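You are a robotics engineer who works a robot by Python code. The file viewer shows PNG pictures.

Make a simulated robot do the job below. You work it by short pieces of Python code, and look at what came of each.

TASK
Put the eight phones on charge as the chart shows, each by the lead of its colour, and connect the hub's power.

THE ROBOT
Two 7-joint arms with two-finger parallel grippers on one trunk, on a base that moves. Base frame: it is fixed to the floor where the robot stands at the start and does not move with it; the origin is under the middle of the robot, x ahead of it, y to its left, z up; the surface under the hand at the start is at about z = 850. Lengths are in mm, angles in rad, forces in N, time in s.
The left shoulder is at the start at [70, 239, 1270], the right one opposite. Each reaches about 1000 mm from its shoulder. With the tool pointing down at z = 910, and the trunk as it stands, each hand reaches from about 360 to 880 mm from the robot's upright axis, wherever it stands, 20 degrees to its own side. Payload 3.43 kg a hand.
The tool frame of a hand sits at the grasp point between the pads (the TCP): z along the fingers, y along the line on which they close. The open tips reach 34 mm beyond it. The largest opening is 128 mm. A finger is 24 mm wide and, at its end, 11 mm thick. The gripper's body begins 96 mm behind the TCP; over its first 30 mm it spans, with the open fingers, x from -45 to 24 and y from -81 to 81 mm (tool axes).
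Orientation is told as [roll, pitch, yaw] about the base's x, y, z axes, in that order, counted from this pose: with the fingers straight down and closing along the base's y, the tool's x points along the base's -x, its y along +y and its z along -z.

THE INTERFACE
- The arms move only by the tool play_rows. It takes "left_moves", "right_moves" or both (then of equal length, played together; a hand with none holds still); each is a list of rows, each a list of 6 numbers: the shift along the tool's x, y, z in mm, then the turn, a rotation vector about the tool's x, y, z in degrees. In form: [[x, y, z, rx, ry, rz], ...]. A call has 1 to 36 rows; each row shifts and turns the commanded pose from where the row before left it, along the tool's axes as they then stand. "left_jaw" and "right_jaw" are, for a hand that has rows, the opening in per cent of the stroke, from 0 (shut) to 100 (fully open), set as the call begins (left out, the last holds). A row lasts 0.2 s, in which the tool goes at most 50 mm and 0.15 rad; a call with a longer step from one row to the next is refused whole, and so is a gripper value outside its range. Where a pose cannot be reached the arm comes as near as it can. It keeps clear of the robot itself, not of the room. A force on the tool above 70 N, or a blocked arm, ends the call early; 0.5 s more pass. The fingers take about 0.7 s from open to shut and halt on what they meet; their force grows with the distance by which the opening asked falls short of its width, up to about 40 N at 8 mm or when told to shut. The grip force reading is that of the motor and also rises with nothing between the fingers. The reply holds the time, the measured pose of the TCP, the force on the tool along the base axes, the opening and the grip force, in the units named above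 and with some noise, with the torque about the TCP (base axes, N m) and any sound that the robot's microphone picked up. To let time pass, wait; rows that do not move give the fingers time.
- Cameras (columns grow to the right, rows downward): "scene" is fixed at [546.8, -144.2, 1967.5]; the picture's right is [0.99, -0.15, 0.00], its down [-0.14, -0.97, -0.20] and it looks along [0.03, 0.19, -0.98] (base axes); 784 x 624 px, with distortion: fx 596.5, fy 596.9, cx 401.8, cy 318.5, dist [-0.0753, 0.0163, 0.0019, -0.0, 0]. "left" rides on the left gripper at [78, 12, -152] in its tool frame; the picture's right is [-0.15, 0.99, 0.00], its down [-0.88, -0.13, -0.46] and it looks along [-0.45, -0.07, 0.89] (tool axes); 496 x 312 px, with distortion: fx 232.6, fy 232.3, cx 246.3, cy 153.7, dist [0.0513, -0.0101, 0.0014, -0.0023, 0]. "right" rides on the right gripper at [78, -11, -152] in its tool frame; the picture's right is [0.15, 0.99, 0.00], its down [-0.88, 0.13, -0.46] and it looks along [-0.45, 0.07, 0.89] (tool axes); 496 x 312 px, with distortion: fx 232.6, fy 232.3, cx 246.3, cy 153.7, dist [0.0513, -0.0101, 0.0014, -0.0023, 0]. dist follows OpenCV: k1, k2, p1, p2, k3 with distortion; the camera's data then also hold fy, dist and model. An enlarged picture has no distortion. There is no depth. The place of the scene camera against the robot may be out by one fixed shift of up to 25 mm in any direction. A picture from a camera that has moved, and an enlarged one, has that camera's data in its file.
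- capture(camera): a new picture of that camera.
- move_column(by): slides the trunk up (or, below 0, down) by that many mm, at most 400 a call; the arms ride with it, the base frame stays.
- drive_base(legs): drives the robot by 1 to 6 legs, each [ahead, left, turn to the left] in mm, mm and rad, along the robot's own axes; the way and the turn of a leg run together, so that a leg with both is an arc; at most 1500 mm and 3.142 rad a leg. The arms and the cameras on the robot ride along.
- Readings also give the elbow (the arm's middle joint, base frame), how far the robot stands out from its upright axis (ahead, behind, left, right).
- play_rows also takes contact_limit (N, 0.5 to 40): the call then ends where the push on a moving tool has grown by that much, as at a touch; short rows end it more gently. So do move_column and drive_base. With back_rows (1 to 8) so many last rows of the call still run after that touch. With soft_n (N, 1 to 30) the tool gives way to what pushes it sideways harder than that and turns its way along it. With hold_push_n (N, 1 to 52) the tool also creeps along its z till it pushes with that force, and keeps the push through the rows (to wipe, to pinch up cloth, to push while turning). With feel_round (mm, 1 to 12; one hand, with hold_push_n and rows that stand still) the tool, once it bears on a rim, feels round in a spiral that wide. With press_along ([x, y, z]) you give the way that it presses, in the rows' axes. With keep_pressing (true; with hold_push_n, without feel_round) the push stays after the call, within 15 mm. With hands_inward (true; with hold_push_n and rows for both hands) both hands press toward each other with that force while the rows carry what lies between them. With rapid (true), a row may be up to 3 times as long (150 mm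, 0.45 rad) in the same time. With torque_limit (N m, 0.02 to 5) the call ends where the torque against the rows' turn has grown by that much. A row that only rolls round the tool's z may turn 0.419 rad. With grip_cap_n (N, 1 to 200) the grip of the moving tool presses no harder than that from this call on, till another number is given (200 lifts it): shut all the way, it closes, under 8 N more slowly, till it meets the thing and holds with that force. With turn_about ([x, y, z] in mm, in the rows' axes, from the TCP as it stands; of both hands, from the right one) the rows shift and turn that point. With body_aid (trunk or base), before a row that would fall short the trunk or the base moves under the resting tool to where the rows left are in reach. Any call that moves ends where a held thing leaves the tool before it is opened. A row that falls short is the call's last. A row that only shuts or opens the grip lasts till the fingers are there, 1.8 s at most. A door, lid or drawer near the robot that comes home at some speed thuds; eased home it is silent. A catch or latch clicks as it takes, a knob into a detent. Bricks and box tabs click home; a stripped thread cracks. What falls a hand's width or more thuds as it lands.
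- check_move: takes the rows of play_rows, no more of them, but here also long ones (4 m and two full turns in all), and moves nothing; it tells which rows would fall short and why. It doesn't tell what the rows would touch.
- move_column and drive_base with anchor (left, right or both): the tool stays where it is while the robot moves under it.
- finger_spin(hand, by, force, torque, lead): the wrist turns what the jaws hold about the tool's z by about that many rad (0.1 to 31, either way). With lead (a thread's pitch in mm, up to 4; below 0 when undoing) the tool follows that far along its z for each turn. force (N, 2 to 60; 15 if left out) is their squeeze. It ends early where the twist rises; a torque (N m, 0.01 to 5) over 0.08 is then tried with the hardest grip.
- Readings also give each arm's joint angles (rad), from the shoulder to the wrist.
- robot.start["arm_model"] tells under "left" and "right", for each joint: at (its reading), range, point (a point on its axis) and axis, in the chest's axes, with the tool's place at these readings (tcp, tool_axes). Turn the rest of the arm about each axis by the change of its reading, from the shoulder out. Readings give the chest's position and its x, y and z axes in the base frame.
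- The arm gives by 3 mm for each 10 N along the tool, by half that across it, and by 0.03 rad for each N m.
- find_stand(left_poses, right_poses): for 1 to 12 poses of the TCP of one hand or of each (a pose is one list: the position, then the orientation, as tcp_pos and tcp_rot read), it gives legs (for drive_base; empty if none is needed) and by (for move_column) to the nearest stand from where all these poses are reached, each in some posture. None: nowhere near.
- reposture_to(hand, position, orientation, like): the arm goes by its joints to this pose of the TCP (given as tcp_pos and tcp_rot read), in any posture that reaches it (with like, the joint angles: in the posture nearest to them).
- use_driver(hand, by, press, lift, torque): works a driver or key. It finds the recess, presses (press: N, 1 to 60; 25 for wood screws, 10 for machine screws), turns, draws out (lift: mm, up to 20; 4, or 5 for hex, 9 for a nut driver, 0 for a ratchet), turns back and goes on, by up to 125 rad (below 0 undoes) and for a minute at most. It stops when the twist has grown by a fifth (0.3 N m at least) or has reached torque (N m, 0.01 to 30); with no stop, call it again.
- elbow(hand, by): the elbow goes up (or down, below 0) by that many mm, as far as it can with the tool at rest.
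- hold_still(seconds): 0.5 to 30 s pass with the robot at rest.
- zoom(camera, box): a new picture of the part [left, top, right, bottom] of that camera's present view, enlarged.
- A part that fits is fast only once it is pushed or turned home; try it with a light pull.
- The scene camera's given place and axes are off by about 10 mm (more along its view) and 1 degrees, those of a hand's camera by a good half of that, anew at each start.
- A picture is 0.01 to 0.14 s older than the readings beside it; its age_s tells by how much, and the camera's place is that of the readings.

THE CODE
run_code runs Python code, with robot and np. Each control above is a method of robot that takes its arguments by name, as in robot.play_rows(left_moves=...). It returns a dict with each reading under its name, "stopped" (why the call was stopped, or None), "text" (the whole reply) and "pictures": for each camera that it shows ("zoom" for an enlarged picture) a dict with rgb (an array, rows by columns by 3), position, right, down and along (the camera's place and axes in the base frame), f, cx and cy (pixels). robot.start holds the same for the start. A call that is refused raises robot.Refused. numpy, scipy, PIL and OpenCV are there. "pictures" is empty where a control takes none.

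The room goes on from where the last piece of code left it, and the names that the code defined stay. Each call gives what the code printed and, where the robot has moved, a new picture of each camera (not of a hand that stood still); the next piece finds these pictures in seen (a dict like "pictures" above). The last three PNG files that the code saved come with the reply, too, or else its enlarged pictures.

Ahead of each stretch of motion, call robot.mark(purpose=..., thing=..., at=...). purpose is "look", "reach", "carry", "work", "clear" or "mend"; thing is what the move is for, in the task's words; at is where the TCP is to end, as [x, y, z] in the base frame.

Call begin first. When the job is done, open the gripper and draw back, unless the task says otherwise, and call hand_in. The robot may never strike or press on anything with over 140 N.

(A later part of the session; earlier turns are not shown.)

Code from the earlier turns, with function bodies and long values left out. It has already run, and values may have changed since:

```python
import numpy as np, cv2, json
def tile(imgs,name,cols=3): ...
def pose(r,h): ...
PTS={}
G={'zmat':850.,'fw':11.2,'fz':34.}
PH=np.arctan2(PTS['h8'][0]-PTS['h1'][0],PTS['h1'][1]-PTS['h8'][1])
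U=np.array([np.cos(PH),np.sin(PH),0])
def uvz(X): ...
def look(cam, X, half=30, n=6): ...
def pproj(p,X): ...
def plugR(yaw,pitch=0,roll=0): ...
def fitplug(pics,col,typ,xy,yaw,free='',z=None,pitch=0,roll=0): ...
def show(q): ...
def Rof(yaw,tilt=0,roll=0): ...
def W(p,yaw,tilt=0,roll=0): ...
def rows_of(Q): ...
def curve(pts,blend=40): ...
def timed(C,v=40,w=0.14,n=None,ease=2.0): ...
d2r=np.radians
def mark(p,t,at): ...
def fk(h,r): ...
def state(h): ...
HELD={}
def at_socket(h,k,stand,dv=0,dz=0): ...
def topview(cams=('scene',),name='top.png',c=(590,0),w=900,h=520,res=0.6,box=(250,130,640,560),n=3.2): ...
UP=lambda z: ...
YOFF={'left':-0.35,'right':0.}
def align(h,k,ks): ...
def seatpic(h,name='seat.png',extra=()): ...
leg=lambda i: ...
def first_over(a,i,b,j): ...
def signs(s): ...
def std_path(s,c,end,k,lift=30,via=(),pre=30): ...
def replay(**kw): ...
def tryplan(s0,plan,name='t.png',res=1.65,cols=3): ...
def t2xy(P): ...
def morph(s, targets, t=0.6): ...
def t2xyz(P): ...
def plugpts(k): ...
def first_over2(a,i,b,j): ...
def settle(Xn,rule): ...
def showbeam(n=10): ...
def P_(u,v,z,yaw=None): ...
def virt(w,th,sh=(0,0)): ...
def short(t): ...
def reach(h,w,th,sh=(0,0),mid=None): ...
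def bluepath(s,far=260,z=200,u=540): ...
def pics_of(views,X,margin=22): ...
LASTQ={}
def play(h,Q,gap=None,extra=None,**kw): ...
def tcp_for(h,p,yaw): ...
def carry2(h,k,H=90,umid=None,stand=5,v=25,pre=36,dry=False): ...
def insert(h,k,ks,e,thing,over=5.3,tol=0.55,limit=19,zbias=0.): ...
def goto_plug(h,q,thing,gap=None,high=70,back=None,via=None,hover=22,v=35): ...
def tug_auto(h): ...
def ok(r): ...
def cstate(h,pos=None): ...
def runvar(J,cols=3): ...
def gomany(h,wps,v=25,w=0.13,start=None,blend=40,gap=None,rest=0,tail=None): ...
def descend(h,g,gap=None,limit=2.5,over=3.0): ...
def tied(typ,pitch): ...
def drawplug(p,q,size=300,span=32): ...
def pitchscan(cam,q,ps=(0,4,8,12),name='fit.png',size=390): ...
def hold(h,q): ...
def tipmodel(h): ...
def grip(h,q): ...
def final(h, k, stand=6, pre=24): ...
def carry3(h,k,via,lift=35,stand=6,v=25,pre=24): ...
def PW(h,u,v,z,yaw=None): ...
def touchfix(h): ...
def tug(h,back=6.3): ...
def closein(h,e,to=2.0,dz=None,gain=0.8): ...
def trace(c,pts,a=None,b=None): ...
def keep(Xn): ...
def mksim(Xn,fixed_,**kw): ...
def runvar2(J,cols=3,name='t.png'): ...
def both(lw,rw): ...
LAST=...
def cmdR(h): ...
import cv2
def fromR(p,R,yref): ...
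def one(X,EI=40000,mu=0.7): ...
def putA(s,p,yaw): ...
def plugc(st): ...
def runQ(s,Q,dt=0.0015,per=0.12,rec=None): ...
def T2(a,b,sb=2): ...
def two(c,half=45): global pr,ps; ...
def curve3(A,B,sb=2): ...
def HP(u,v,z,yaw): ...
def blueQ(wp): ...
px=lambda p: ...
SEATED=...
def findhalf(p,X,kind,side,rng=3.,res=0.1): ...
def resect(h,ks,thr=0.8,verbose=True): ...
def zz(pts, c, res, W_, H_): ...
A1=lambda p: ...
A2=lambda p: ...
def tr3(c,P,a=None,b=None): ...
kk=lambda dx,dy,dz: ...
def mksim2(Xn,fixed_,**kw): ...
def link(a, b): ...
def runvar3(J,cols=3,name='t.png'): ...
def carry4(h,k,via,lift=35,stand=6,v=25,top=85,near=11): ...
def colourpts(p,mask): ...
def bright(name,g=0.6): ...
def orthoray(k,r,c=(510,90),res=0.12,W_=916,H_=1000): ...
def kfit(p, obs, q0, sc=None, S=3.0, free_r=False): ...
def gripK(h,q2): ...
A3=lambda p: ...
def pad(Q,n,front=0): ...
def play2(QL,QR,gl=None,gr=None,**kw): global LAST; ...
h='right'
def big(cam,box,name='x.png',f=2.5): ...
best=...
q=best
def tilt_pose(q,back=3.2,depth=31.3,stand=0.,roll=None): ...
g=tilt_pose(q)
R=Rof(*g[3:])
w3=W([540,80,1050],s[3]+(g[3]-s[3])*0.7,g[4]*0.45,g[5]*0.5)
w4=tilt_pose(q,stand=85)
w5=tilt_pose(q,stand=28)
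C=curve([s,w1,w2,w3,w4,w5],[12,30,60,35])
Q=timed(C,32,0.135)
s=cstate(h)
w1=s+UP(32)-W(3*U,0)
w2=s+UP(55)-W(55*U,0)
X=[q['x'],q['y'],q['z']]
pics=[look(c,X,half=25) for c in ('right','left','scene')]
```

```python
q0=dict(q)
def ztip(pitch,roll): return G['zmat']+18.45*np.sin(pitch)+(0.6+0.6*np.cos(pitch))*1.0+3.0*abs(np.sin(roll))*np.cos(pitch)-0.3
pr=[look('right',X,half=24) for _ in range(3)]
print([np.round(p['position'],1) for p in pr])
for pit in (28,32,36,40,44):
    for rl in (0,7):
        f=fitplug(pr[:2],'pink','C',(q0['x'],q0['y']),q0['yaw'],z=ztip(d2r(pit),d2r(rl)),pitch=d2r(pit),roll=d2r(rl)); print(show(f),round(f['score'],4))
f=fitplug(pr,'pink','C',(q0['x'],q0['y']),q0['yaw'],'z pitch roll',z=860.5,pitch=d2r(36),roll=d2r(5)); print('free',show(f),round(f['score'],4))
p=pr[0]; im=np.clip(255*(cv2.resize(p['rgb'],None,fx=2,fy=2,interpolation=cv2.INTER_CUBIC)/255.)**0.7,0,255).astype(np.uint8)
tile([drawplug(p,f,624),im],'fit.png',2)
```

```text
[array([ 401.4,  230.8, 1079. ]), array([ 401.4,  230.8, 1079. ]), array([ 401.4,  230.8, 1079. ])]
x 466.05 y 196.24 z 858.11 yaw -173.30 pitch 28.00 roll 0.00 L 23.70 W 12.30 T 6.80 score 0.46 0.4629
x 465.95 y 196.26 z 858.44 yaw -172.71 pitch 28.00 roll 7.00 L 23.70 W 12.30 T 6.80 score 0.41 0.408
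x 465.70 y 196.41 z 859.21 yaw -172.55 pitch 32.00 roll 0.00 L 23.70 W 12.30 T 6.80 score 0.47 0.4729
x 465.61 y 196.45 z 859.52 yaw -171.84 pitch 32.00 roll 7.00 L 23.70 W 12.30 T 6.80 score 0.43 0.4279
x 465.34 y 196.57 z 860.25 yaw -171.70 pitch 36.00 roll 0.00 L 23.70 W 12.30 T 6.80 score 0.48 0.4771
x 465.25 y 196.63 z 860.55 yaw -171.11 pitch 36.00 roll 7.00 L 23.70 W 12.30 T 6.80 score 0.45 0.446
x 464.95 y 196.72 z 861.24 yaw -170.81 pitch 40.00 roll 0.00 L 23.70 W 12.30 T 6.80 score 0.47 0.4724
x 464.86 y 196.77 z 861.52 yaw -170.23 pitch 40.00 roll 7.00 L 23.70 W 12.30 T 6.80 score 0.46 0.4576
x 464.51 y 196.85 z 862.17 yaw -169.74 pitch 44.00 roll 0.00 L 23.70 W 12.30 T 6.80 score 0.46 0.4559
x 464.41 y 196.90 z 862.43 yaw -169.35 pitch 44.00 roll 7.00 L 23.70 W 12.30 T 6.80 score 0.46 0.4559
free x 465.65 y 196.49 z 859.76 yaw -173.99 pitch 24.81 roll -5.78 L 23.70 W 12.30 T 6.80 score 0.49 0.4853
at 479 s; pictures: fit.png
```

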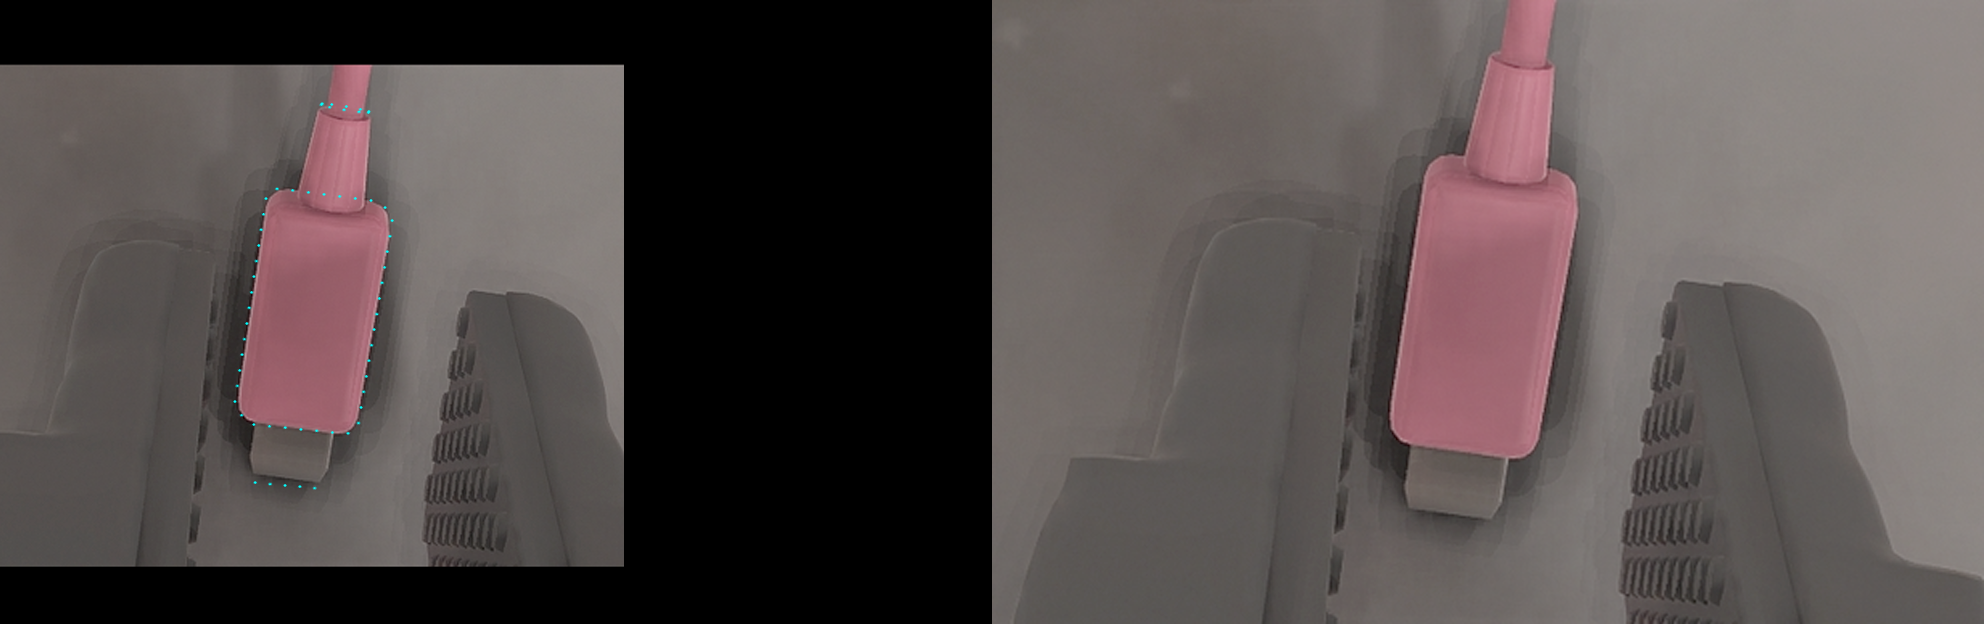

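```python
ims=[];FS={}
for pit in (31,36,41):
    f=fitplug(pr[:2],'pink','C',(465.3,196.5),q0['yaw'],'roll',z=ztip(d2r(pit),0),pitch=d2r(pit),roll=0); print(show(f),round(f['score'],4)); FS[pit]=f
    ims.append(drawplug(pr[0],f,600,22))
tile(ims,'fit.png',3)
```

```text
x 465.79 y 196.36 z 858.94 yaw -172.86 pitch 31.00 roll -5.01 L 23.70 W 12.30 T 6.80 score 0.48 0.4769
x 465.35 y 196.57 z 860.25 yaw -171.72 pitch 36.00 roll -0.22 L 23.70 W 12.30 T 6.80 score 0.48 0.4771
x 464.83 y 196.76 z 861.48 yaw -170.42 pitch 41.00 roll 1.91 L 23.70 W 12.30 T 6.80 score 0.47 0.4709
at 479 s; pictures: fit.png
```

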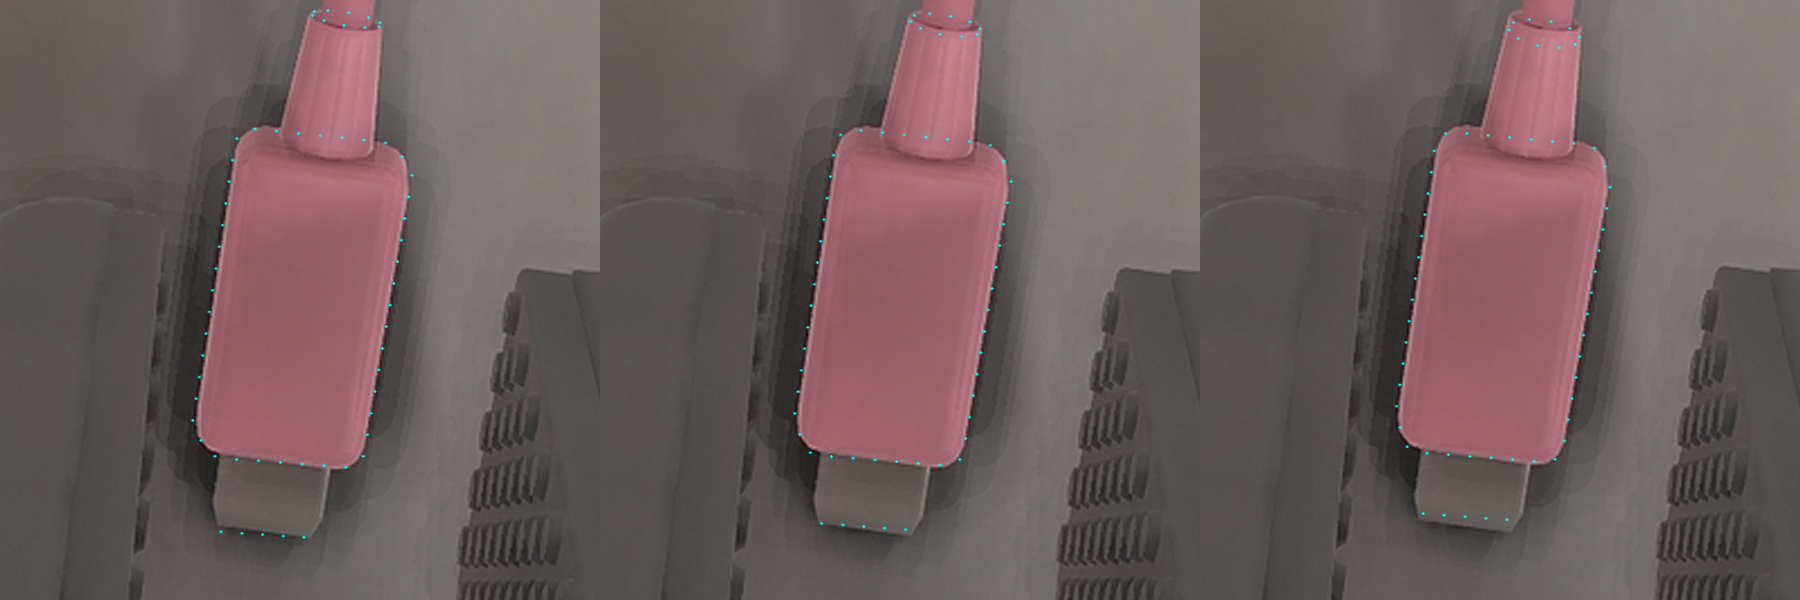

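```python
q=fitplug(pr[:2],'pink','C',(465.5,196.5),d2r(-172),z=ztip(d2r(34),0),pitch=d2r(34),roll=0); print(show(q))
g=tilt_pose(q,depth=31.0); R=Rof(*g[3:])
print(g,'lowest finger corner',min((g[:3]+R@np.array([sx*12,sy*y,34]))[2] for sx in(-1,1) for sy in(-1,1) for y in (6,22))-G['zmat'])
mark('reach','pink lead phone plug',g)
s=cstate(h)
Q=timed(curve([s,tilt_pose(q,depth=31.0,stand=13),g],8),v=4,w=0.04,ease=1.5); print(len(Q))
r=play(h,Q,gap=20,contact_limit=4)
p=look(h,[q['x'],q['y'],q['z']]); q2=fitplug([p],'pink','C',(q['x'],q['y']),q['yaw'],z=q['z'],pitch=q['pitch'],roll=0)
t,R=pose(LAST,h); print(show(q2),'in tool',R.T@(np.array([q2['x'],q2['y'],q2['z']])-t),np.degrees(state(h)[3:]))
tile([drawplug(p,q2,600,24)],'fit.png',1)
```

```text
x 465.51 y 196.49 z 859.74 yaw -172.19 pitch 34.00 roll 0.00 L 23.70 W 12.30 T 6.80 score 0.48
[450.98 194.39 887.23  -3.01  -0.59   0.  ] lowest finger corner 3.706521344360681
10
t 481.6 stop None | pos [451.2, 193.9, 888.1] rot [0.006, 0.598, -3.006] F [0.0, -0.5, 0.7] M [0.0, -0.03, 0.01] gap 19.6 grip 0.0 | right joints allow a turn about the tool's z of: [1.222, -5.76]
   err [ 0.22 -0.49  0.87] [-0.04 -0.26  0.34]
x 466.35 y 196.84 z 859.74 yaw -172.69 pitch 34.00 roll 0.00 L 23.70 W 12.30 T 6.80 score 0.35 in tool [-3.24 -1.06 32.11] [-172.23  -34.26    0.34]
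at 482 s; pictures: scene, right, fit.png
```

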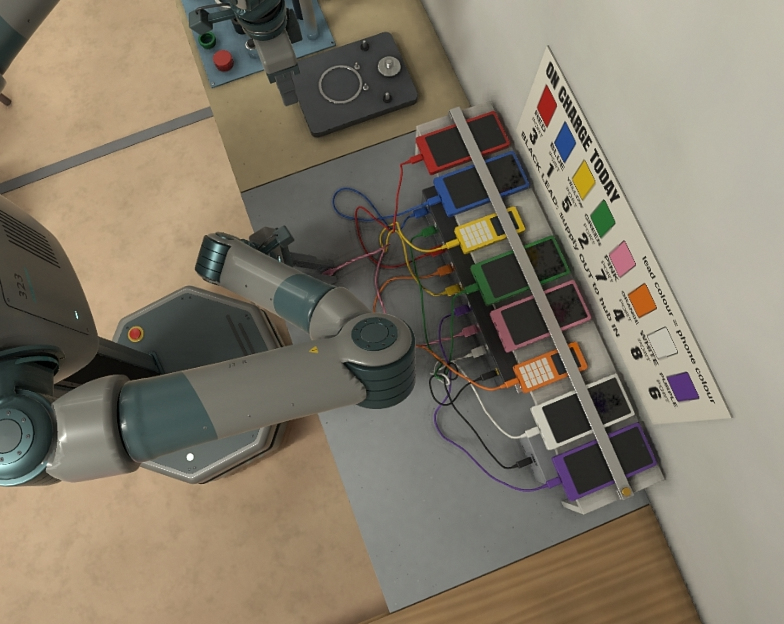

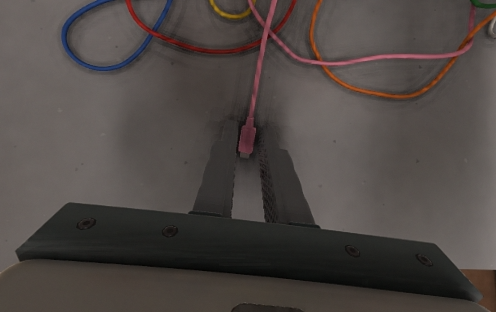

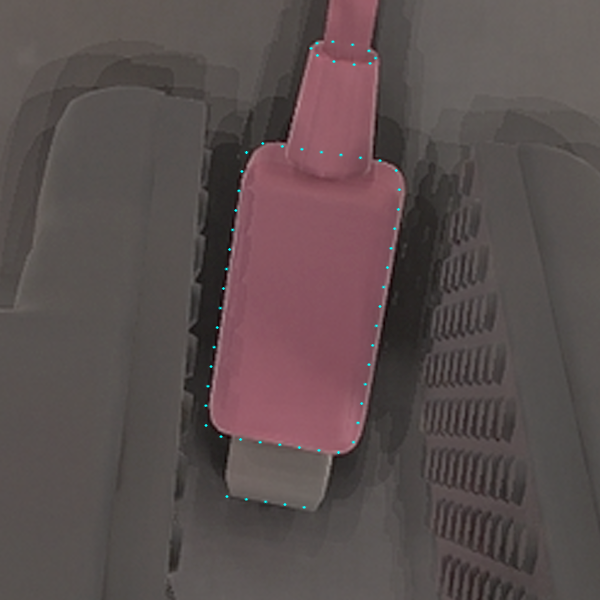

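```python
play(h,[[0,-0.65,0.8,0,0,0]])
grip(h,q2)
print({k:v for k,v in HELD[h].items() if k not in('ref','seat')})
```

```text
t 482.2 stop None | pos [451.2, 195.0, 887.7] rot [0.006, 0.599, -3.006] F [-0.2, 0.2, 0.5] M [0.01, 0.0, -0.01] gap 19.6 grip 0.1 | right joints allow a turn about the tool's z of: [1.222, -5.76]
before grip x 465.16 y 197.28 z 859.74 yaw -172.30 pitch 34.00 roll 0.00 L 23.70 W 12.30 T 6.80 score 0.35 in tool [-4.09 -0.55 31.06]
t 482.7 stop None | pos [450.9, 194.9, 887.7] rot [0.004, 0.597, -3.006] F [0.1, -0.2, -0.5] M [0.03, -0.04, -0.05] gap 11.4 grip 40.1 | right joints allow a turn about the tool's z of: [1.222, -5.76] / right_mean force: [-0.01, 0.18, 0.39]
{'col': 'pink', 'typ': 'C', 'c': array([-4.09, -0.1 , 31.06]), 'tilt': np.float64(-0.005588054321927882), 'ax': array([-1.  ,  0.  , -0.01]), 'tip': array([-22.54,  -0.1 ,  30.96]), 'z0': np.float64(887.7)}
at 483 s; pictures: scene, right, fit.png
```

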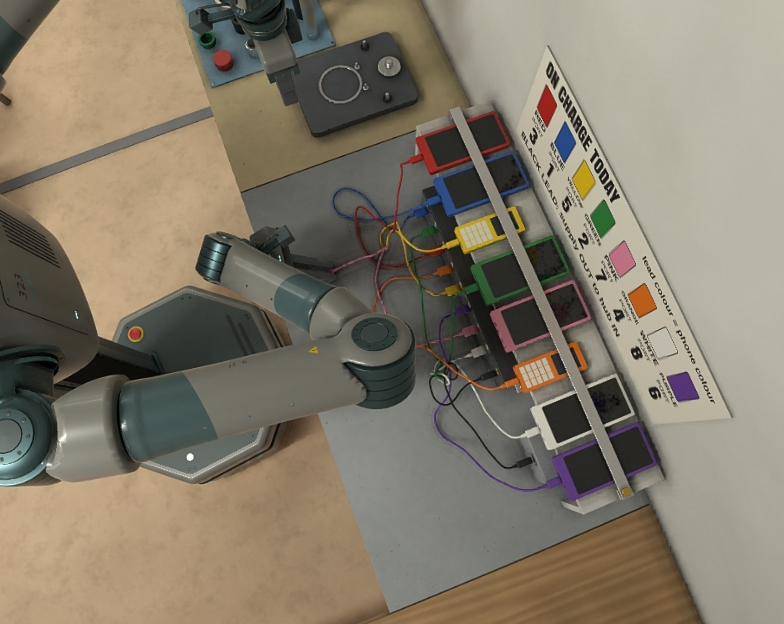

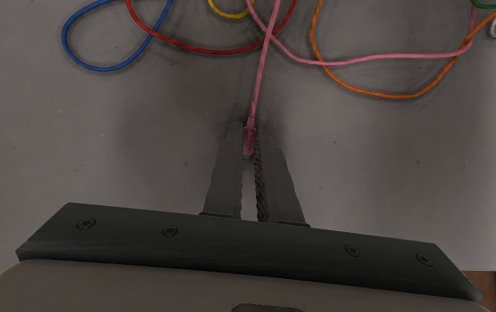

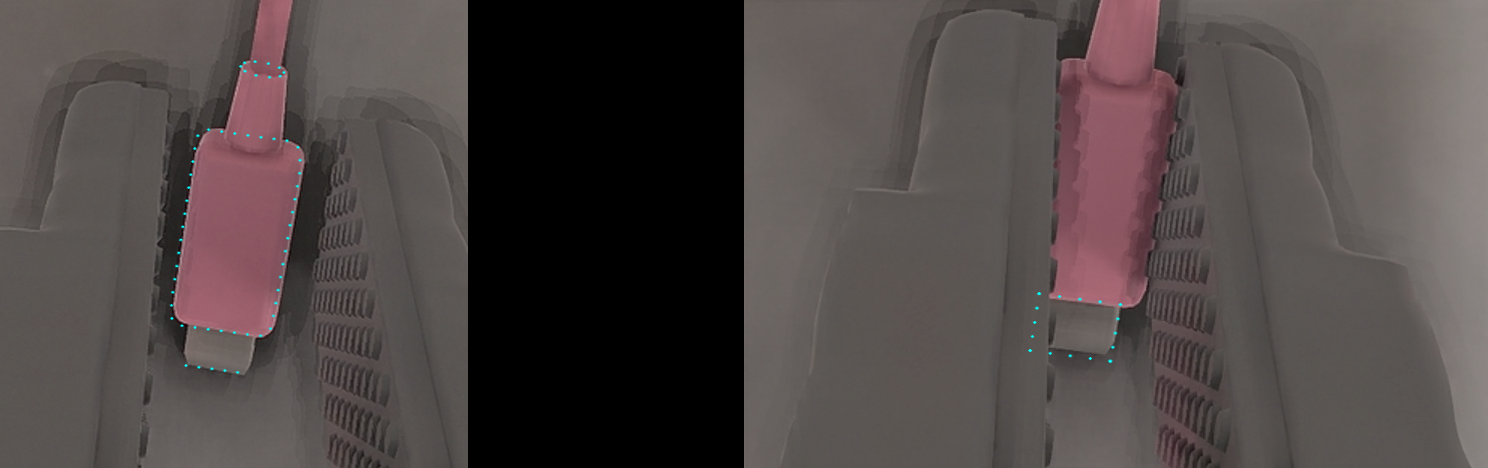

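```python
mark('carry','pink lead phone plug',at_socket(h,'pink',6))
s=cstate(h)
wa=s+UP(32); wa[4]*=0.85
wb=PW(h,505,10,85,-135); wb[4]=s[4]*0.3
r=gomany(h,[wa,wb,PW(h,545,-75,125,-70)],v=20,start=LASTQ[h],blend=[22,50])
print(uvz(np.array(r[h+'_force'])))
big('left',[0,40,215,210])
```

```text
t 487.4 stop None | pos [548.6, 55.7, 1005.5] rot [-0.001, 0.003, -1.218] F [0.6, 1.3, -0.1] M [0.01, -0.01, -0.02] gap 11.5 grip 40.1 | right joints allow a turn about the tool's z of: [3.316, -2.618]
   err [1.98 2.   0.79] [ 0.21  0.15 -0.06]
[ 0.88  1.13 -0.1 ]
at 487 s; pictures: scene, right, x.png
```

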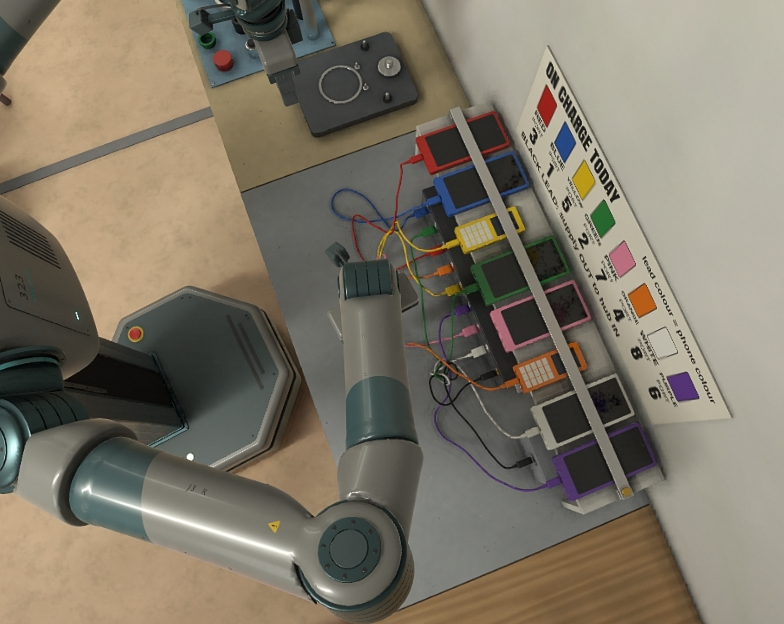

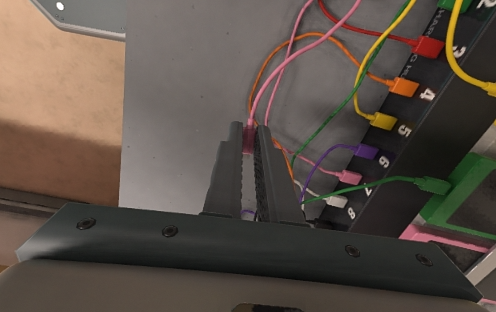

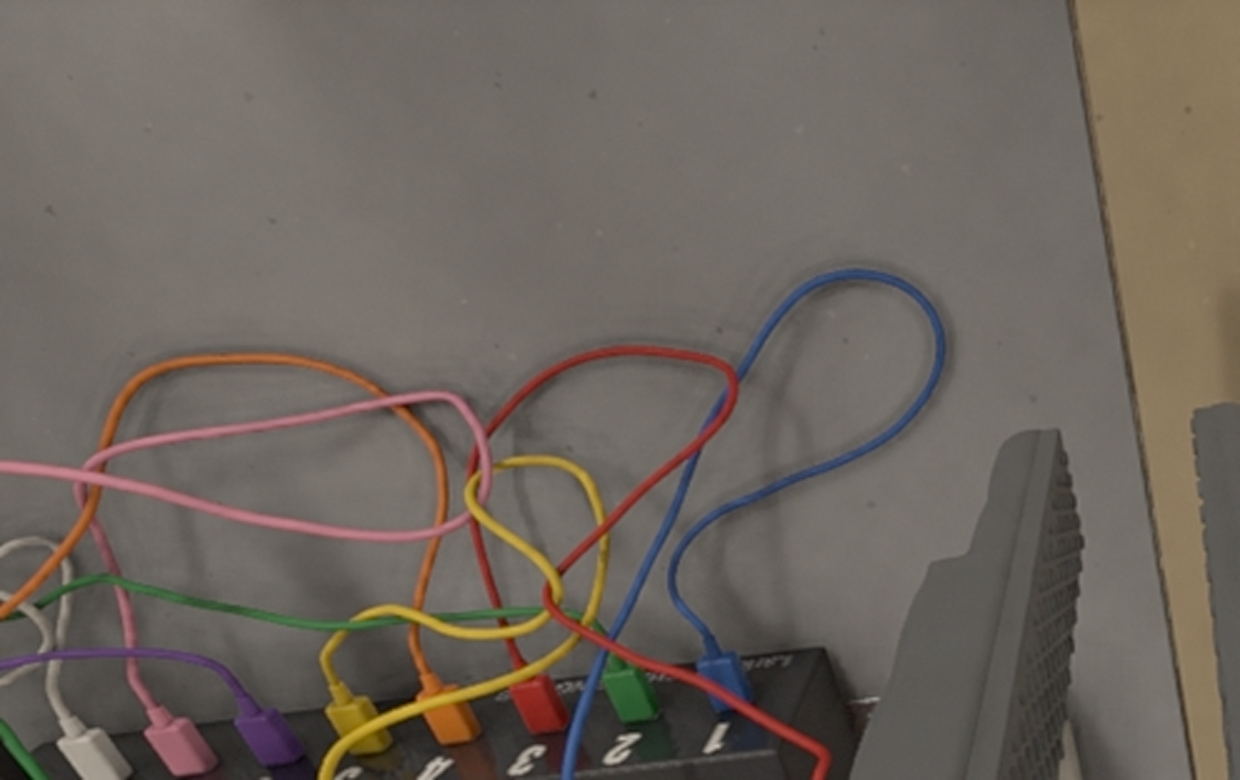

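```python
k='pink'
s=cstate(h,LASTQ[h])
C=curve([s,PW(h,615,-140,148,-15),at_socket(h,k,45,dz=5),at_socket(h,k,24)],[50,18]); Q=np.vstack([timed(C,8,0.07),final(h,k,6,24)]); print(len(Q))
ck=robot.check_move(right_moves=rows_of(Q))['text']; print(ck)
if 'every row' in ck:
    r=play(h,Q,contact_limit=3)
    print(uvz(np.array(r[h+'_force'])))
    big('left',[0,60,215,270])
    if r['stopped'] is None: e=align(h,'pink',['pink','orange','green','white'])
```

```text
31
every row is in reach
t 496.3 stop None | pos [724.9, 7.7, 1011.9] rot [-0.004, 0.005, 0.228] F [-0.3, 1.0, -0.7] M [0.03, -0.02, -0.02] gap 11.5 grip 39.8 | right joints allow a turn about the tool's z of: [5.411, -0.524]
   err [ 0.54 -0.2   0.96] [ 0.01  0.03 -0.23]
[-0.07  1.04 -0.7 ]
  port pink [ 0.   -1.3   3.45] 0.88
  plug orange [ 1.64 -1.47  0.  ] yaw -2.9 score 0.24
  plug green [ 1.53 -0.77  0.  ] yaw 1.6 score 0.37
  plug white [ 1.43 -1.93  0.  ] yaw -1.9 score 0.40
resect ['pink', 'orange', 'green', 'white'] shift [-1.27  1.09 -0.85] rot [0.02 0.04 0.07] res [ 0.2 -1.9 -0.1  0.  -0.1  1.6  0.1  0.9]
tip-socket [-6.79  0.69  0.11] raw [-5.5  -0.44  0.98] lift 124.19999999999993 yaw,tilt,roll err [ 0.01  0.03 -0.23]
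at 496 s; pictures: scene, right, x.png, align.png
```

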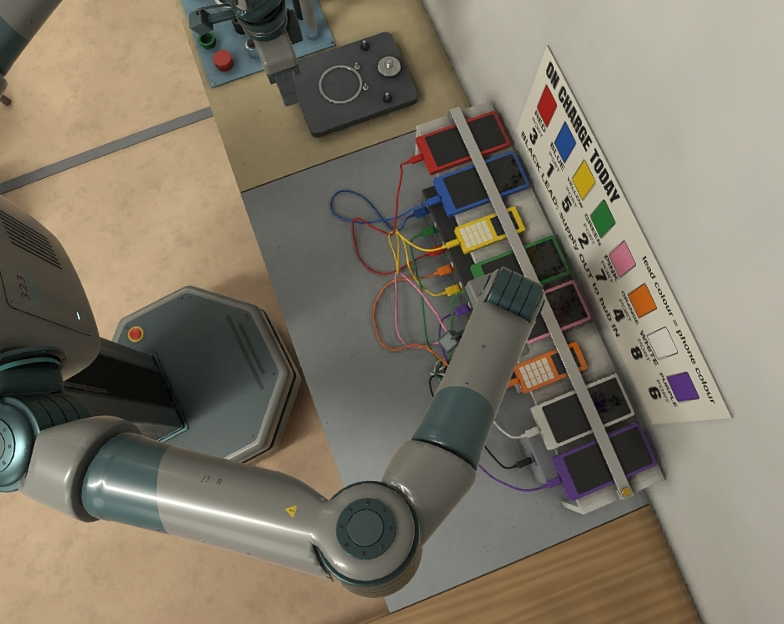

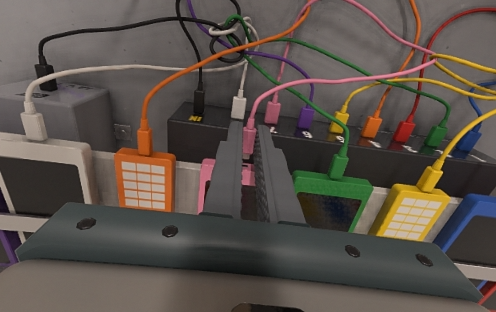

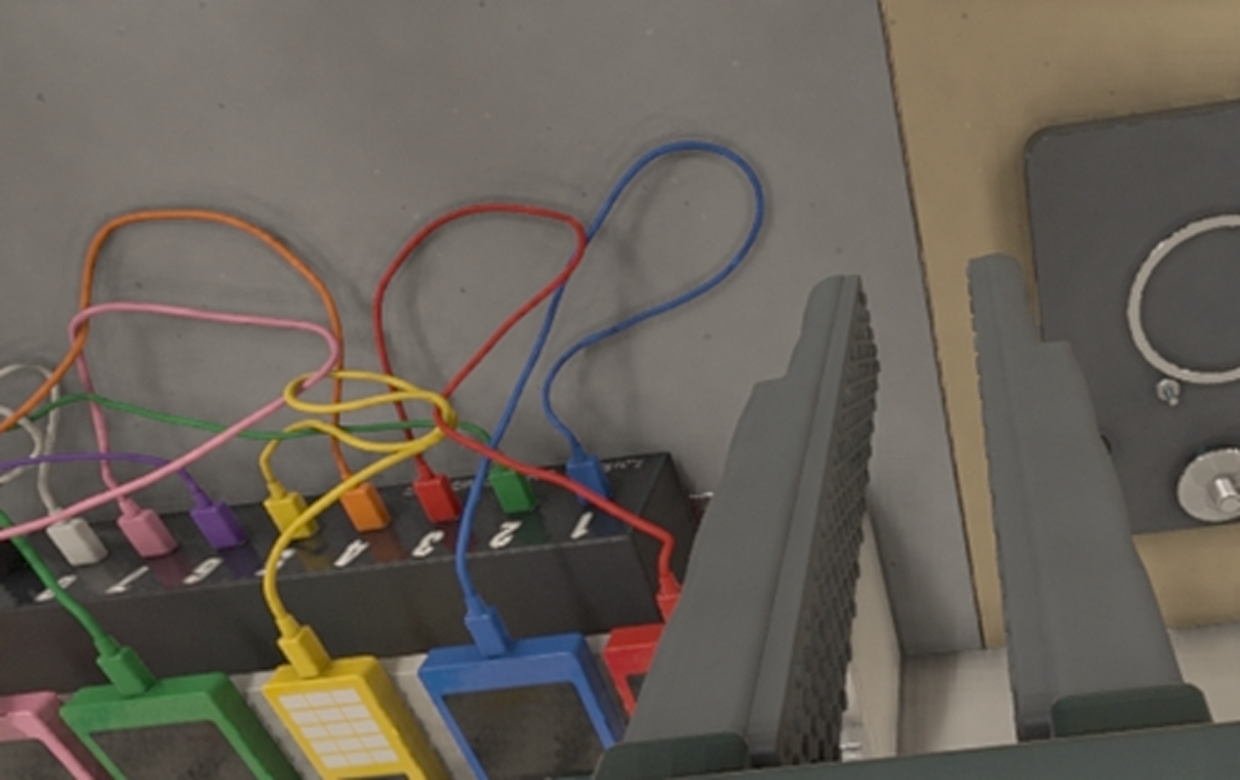

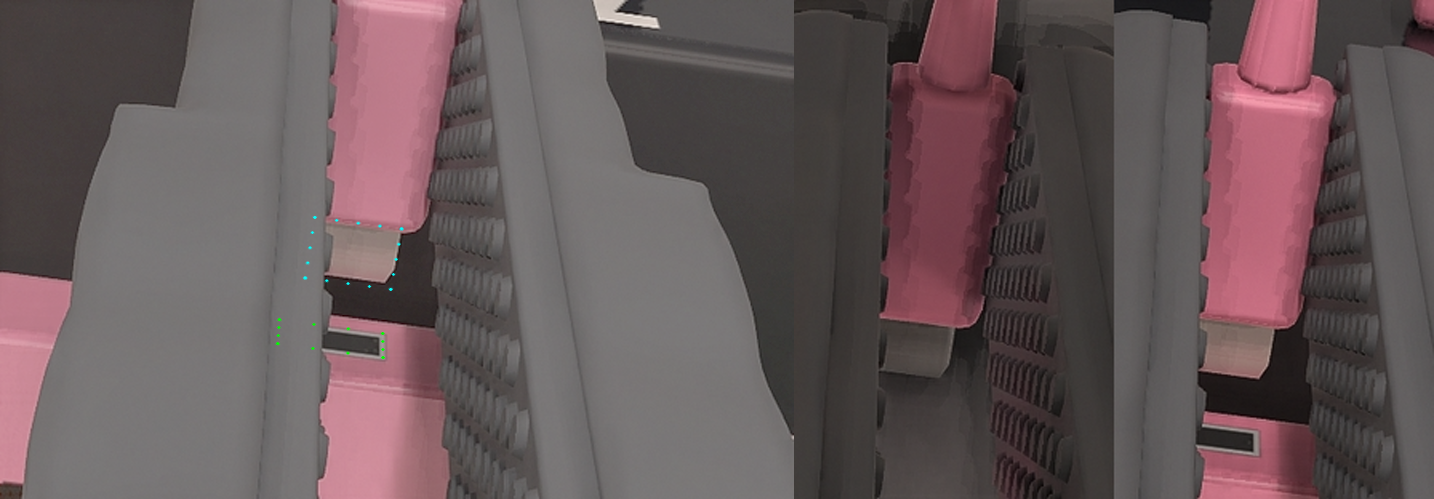

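```python
r=insert(h,'pink',['pink','orange','green','white'],e,'pink lead phone plug',over=6.0,limit=17)
if ok(r): tug_auto(h)
```

```text
t 497.2 stop None | pos [729.0, 10.3, 1010.4] rot [-0.004, 0.005, 0.228] F [0.7, 0.4, -0.8] M [0.01, -0.04, -0.01] gap 11.5 grip 40.0 | right joints allow a turn about the tool's z of: [5.411, -0.524]
   err [-0.4   2.13 -1.41] [0. 0. 0.]
  port pink [0.   0.5  3.45] 0.82
  plug orange [1.77 0.75 0.  ] yaw -3.3 score 0.23
  plug green [1.64 0.55 0.  ] yaw 1.6 score 0.36
  plug white [1.39 0.73 0.  ] yaw -1.9 score 0.38
resect ['pink', 'orange', 'green', 'white'] shift [-1.77 -0.74  0.  ] rot [0.   0.03 0.07] res [-0.2 -1.4 -0.3 -0.6  0.5  1.5  0.   1.2]
tip-socket [-2.7   0.46 -0.53] raw [-0.92  1.17 -0.52] lift 122.69999999999993 yaw,tilt,roll err [ 0.01  0.03 -0.23]
t 500.0 stop None | pos [738.3, 11.7, 1012.6] rot [-0.003, 0.018, 0.23] F [-12.5, -2.7, -0.3] M [-0.04, 0.39, -0.02] gap 11.4 grip 39.7 | right joints allow a turn about the tool's z of: [5.585, -0.524] / heard: snap
   err [-5.71 -1.6   1.67] [ 0.11 -0.74  0.06]
   moved [ 9.38 -0.74  2.2 ] F [-12.79   0.19  -0.3 ]
t 501.3 stop None | pos [737.9, 11.6, 1012.3] rot [-0.003, 0.005, 0.228] F [2.4, 1.0, -1.5] M [-0.04, 0.0, -0.02] gap 11.4 grip 39.8 | right joints allow a turn about the tool's z of: [5.585, -0.524] / right_mean force: [0.84, -0.42, -2.15]
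   err [ 7.16  1.65 -0.3 ] [-0.11  0.74  0.  ]
   moved [-0.41 -0.01 -0.3 ] pull [ 0.72 -0.6  -2.15]
at 501 s; pictures: scene, right, align.png, seat.png
```

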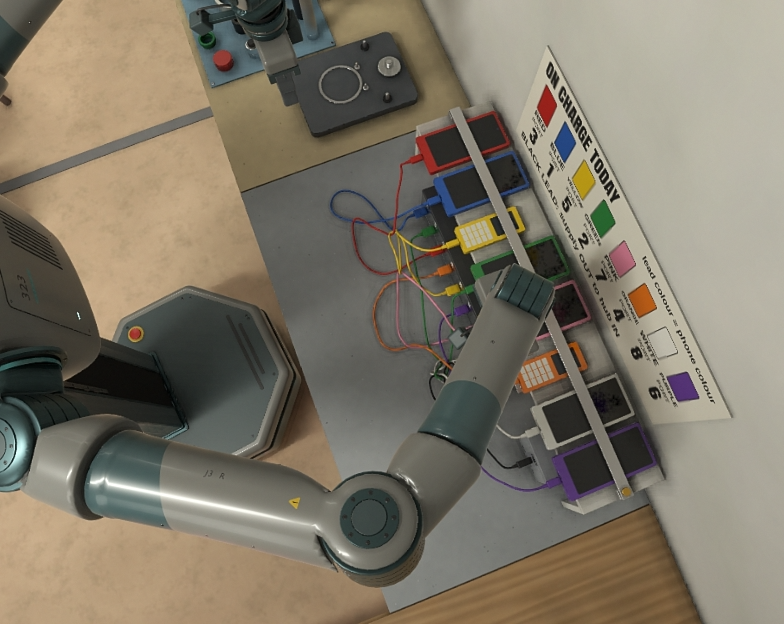

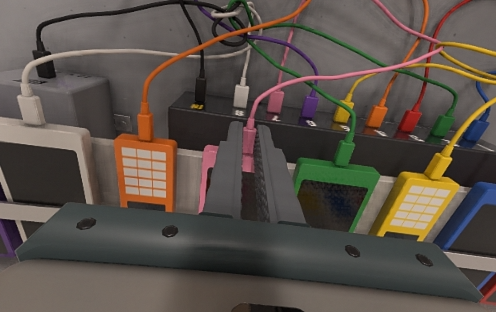

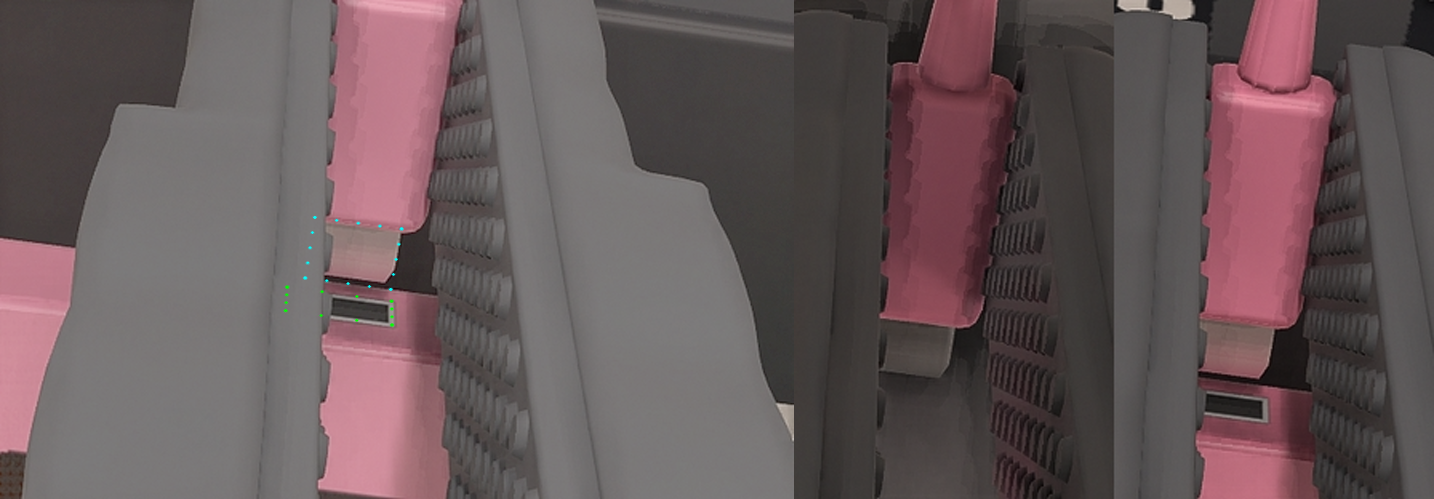

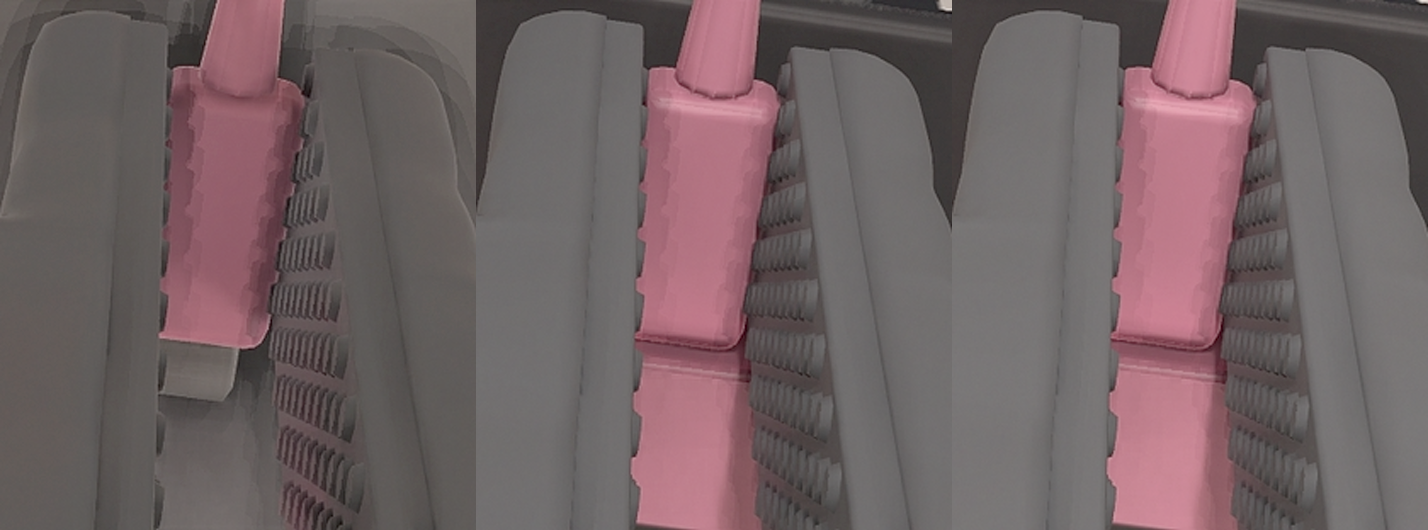

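```python
s=state(h)
r=play(h,np.array([s,s-W(1.0*U,0),s-W(1.6*U,0),s-W(1.6*U,0),s-W(1.6*U,0)])); print('moved',uvz(state(h)[:3]-s[:3]),'pull',uvz(np.array(r[h+'_mean force'])))
seatpic(h,extra=[HELD[h]['seat']])
SEATED['pink']=('pink','C'); print(list(PTS.keys()))
def insp(cam,keys,name='insp.png',half=20,size=360,cols=4):
    ims=[]
    for k in keys:
        X=PTS[k]-U*8
        try: p=look(cam,X,half=half)
        except Exception as ex: print(k,'not seen',ex); continue
        uv=pproj(p,X[None])[0]; kk=p['f']/((X-p['position'])@p['along']); sc=size/(2*half*kk)
        d=pproj(p,(X+U*10)[None])[0]-uv; a=np.arctan2(d[1],d[0]); c_,s_=np.cos(-np.pi/2-a),np.sin(-np.pi/2-a)
        A=sc*np.array([[c_,-s_],[s_,c_]]); M=np.c_[A,np.array([size/2,size/2])-A@uv]
        im=cv2.warpAffine(p['rgb'],M,(size,size),flags=cv2.INTER_CUBIC); im=np.clip(255*(im/255.)**0.7,0,255).astype(np.uint8)
        cv2.putText(im,str(k),(4,16),0,0.6,(0,255,255),1); ims.append(im)
    tile(ims,name,cols)
insp('right',['white','orange','green','yellow','h8','h7','h6','h5','h4','h3','h2']+[k for k in PTS if k in('IN','OUT','in','out')],cols=5,size=300)
```

```text
t 502.2 stop None | pos [738.0, 11.0, 1011.4] rot [-0.003, -0.004, 0.226] F [6.0, 3.2, -3.0] M [0.04, -0.14, 0.0] gap 11.4 grip 39.7 | right joints allow a turn about the tool's z of: [5.585, -0.524] / right_mean force: [6.1, 3.15, -2.72]
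   err [ 1.66 -0.24 -0.9 ] [-0.11  0.52  0.  ]
moved [-0.04 -0.61 -0.9 ] pull [ 6.65  1.69 -2.72]
['IN', 'OUT', 'blue', 'green', 'h1', 'h2', 'h7', 'h8', 'pink', 'plug_bA', 'plug_bS', 'plug_gA', 'plug_k1', 'plug_k2', 'plug_oA', 'plug_pA', 'plug_pS', 'plug_rA', 'plug_rS', 'plug_vA', 'plug_wS', 'yellow', 'h3', 'h4', 'h5', 'h6', 'm_0', 'm_1', 'm_2', 'm_3', 'm_4', 'm_5', 'm_6', 'm_7', 'm_8', 'm_9', 'm_10', 'm_11', 'm_12', 'm_13', 'm_14', 'm_15', 'm_16', 'm_17', 'm_18', 'm_19', 'm_20', 'm_21', 'm_22', 'm_23', 'm_24', 'm_25', 'm_26', 'm_27', 'm_28', 'm_29', 'm_30', 'm_31', 'm_32', 'm_33', 'm_34', 'm_35', 'm_36', 'm_37', 'm_38', 'm_39', 'm_40', 'm_41', 'm_42', 'm_43', 'm_44', 'm_45', 'm_46', 'm_47', 'm_48', 'm_49', 'm_50', 'm_51', 'm_52', 'm_53', 'm_54', 'm_55', 'm_56', 'm_57', 'm_58', 'm_59', 'm_60', 'm_61', 'm_62', 'm_63', 'm_64', 'm_65', 'm_66', 'm_67', 'm_68', 'm_69', 'm_70', 'm_71', 'm_72', 'm_73', 'm_74', 'm_75', 'm_76', 'm_77', 'm_78', 'm_79', 'm_80', 'm_81', 'm_82', 'm_83', 'red', 'orange', 'white', 'purple']
at 502 s; pictures: scene, seat.png, insp.png
```

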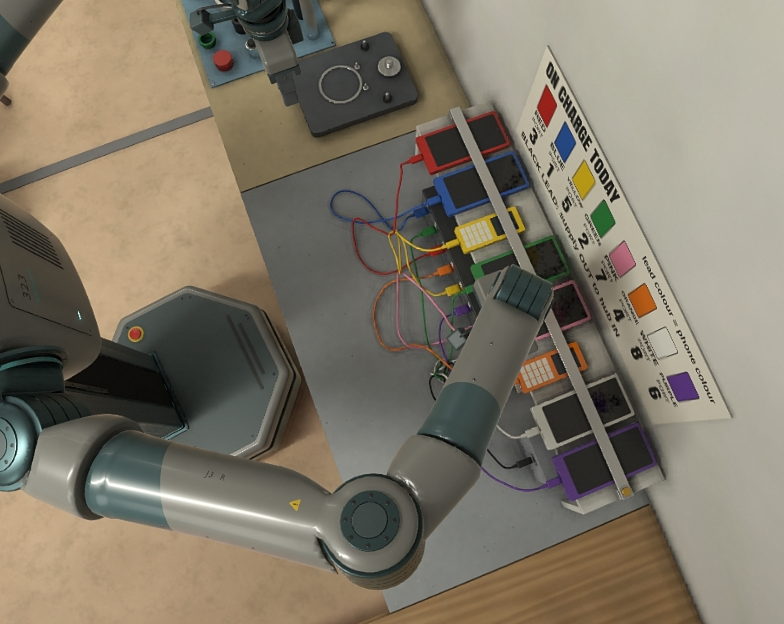

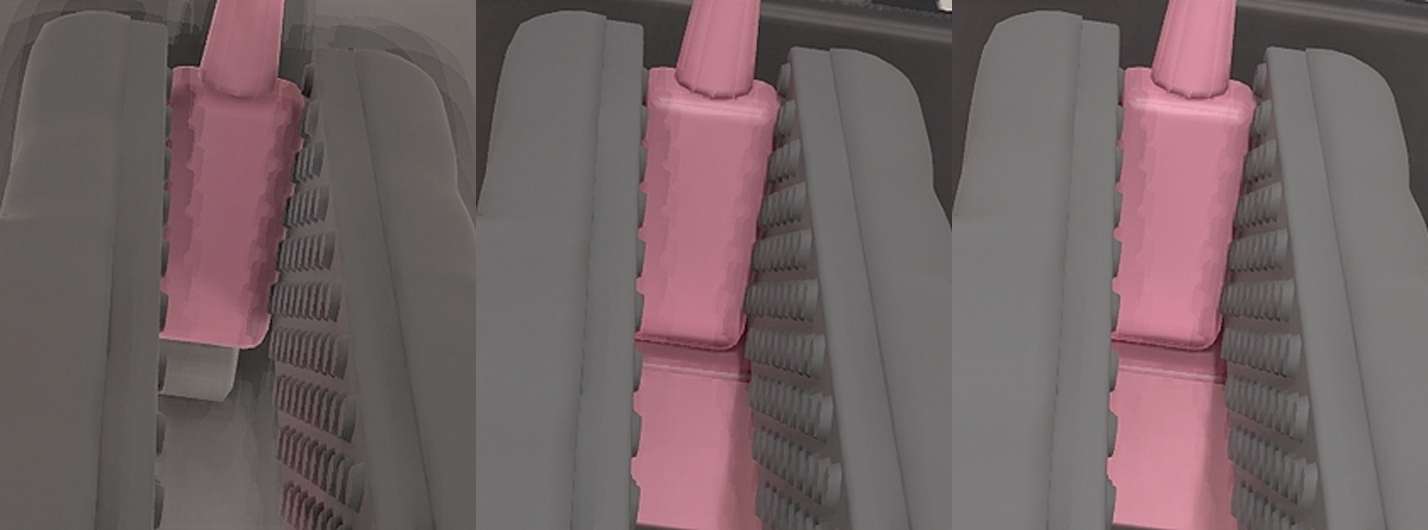

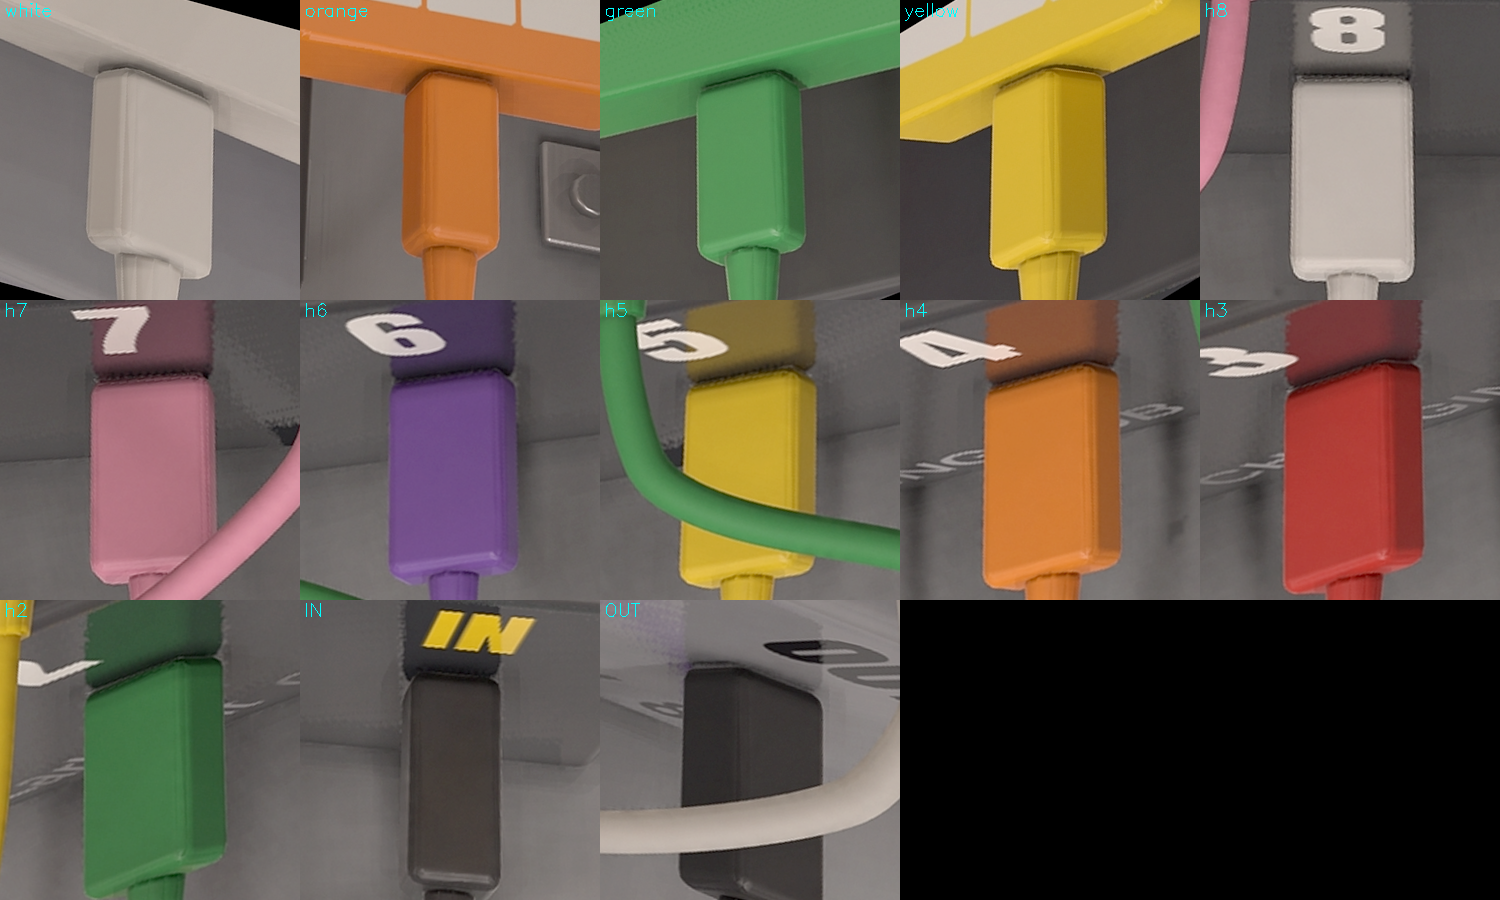

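```python
goal=W([560,-200,1130],PH)
mark('clear','pink lead phone plug',goal)
s=state(h)
r=play(h,np.array([s,s+W(1.0*U,0),s+W(1.0*U,0)]),gap=22)
s=cstate(h)
r=gomany(h,[s+UP(34)-W(3*U,0),s+UP(65)-W(55*U,0),goal],v=28,blend=[12,30])
ALL=['red','blue','yellow','green','pink','orange','white','purple','h1','h2','h3','h4','h5','h6','h7','h8','IN','OUT']
insp('scene',ALL,'insp.png',half=24,size=250,cols=6)
topview(c=(680,0),w=900,h=480,res=0.6,box=(300,90,700,560),n=3.2)
```

```text
t 503.2 stop None | pos [735.4, 9.2, 1011.4] rot [0.002, 0.004, 0.227] F [-0.6, 0.3, -0.8] M [0.01, 0.04, -0.06] gap 22.3 grip 0.1 | right joints allow a turn about the tool's z of: [5.585, -0.524]
   err [-3.57 -2.03  0.  ] [ 0.06 -0.46  0.29]
t 507.2 stop None | pos [560.4, -199.0, 1129.9] rot [0.002, -0.001, 0.226] F [-0.5, 0.9, -0.4] M [-0.01, -0.03, -0.02] gap 22.3 grip 0.1 | right joints allow a turn about the tool's z of: [5.411, -0.524]
   err [ 0.4  1.  -0.1] [-0.1   0.06  0.11]
at 507 s; pictures: scene, right, insp.png, top.png
```

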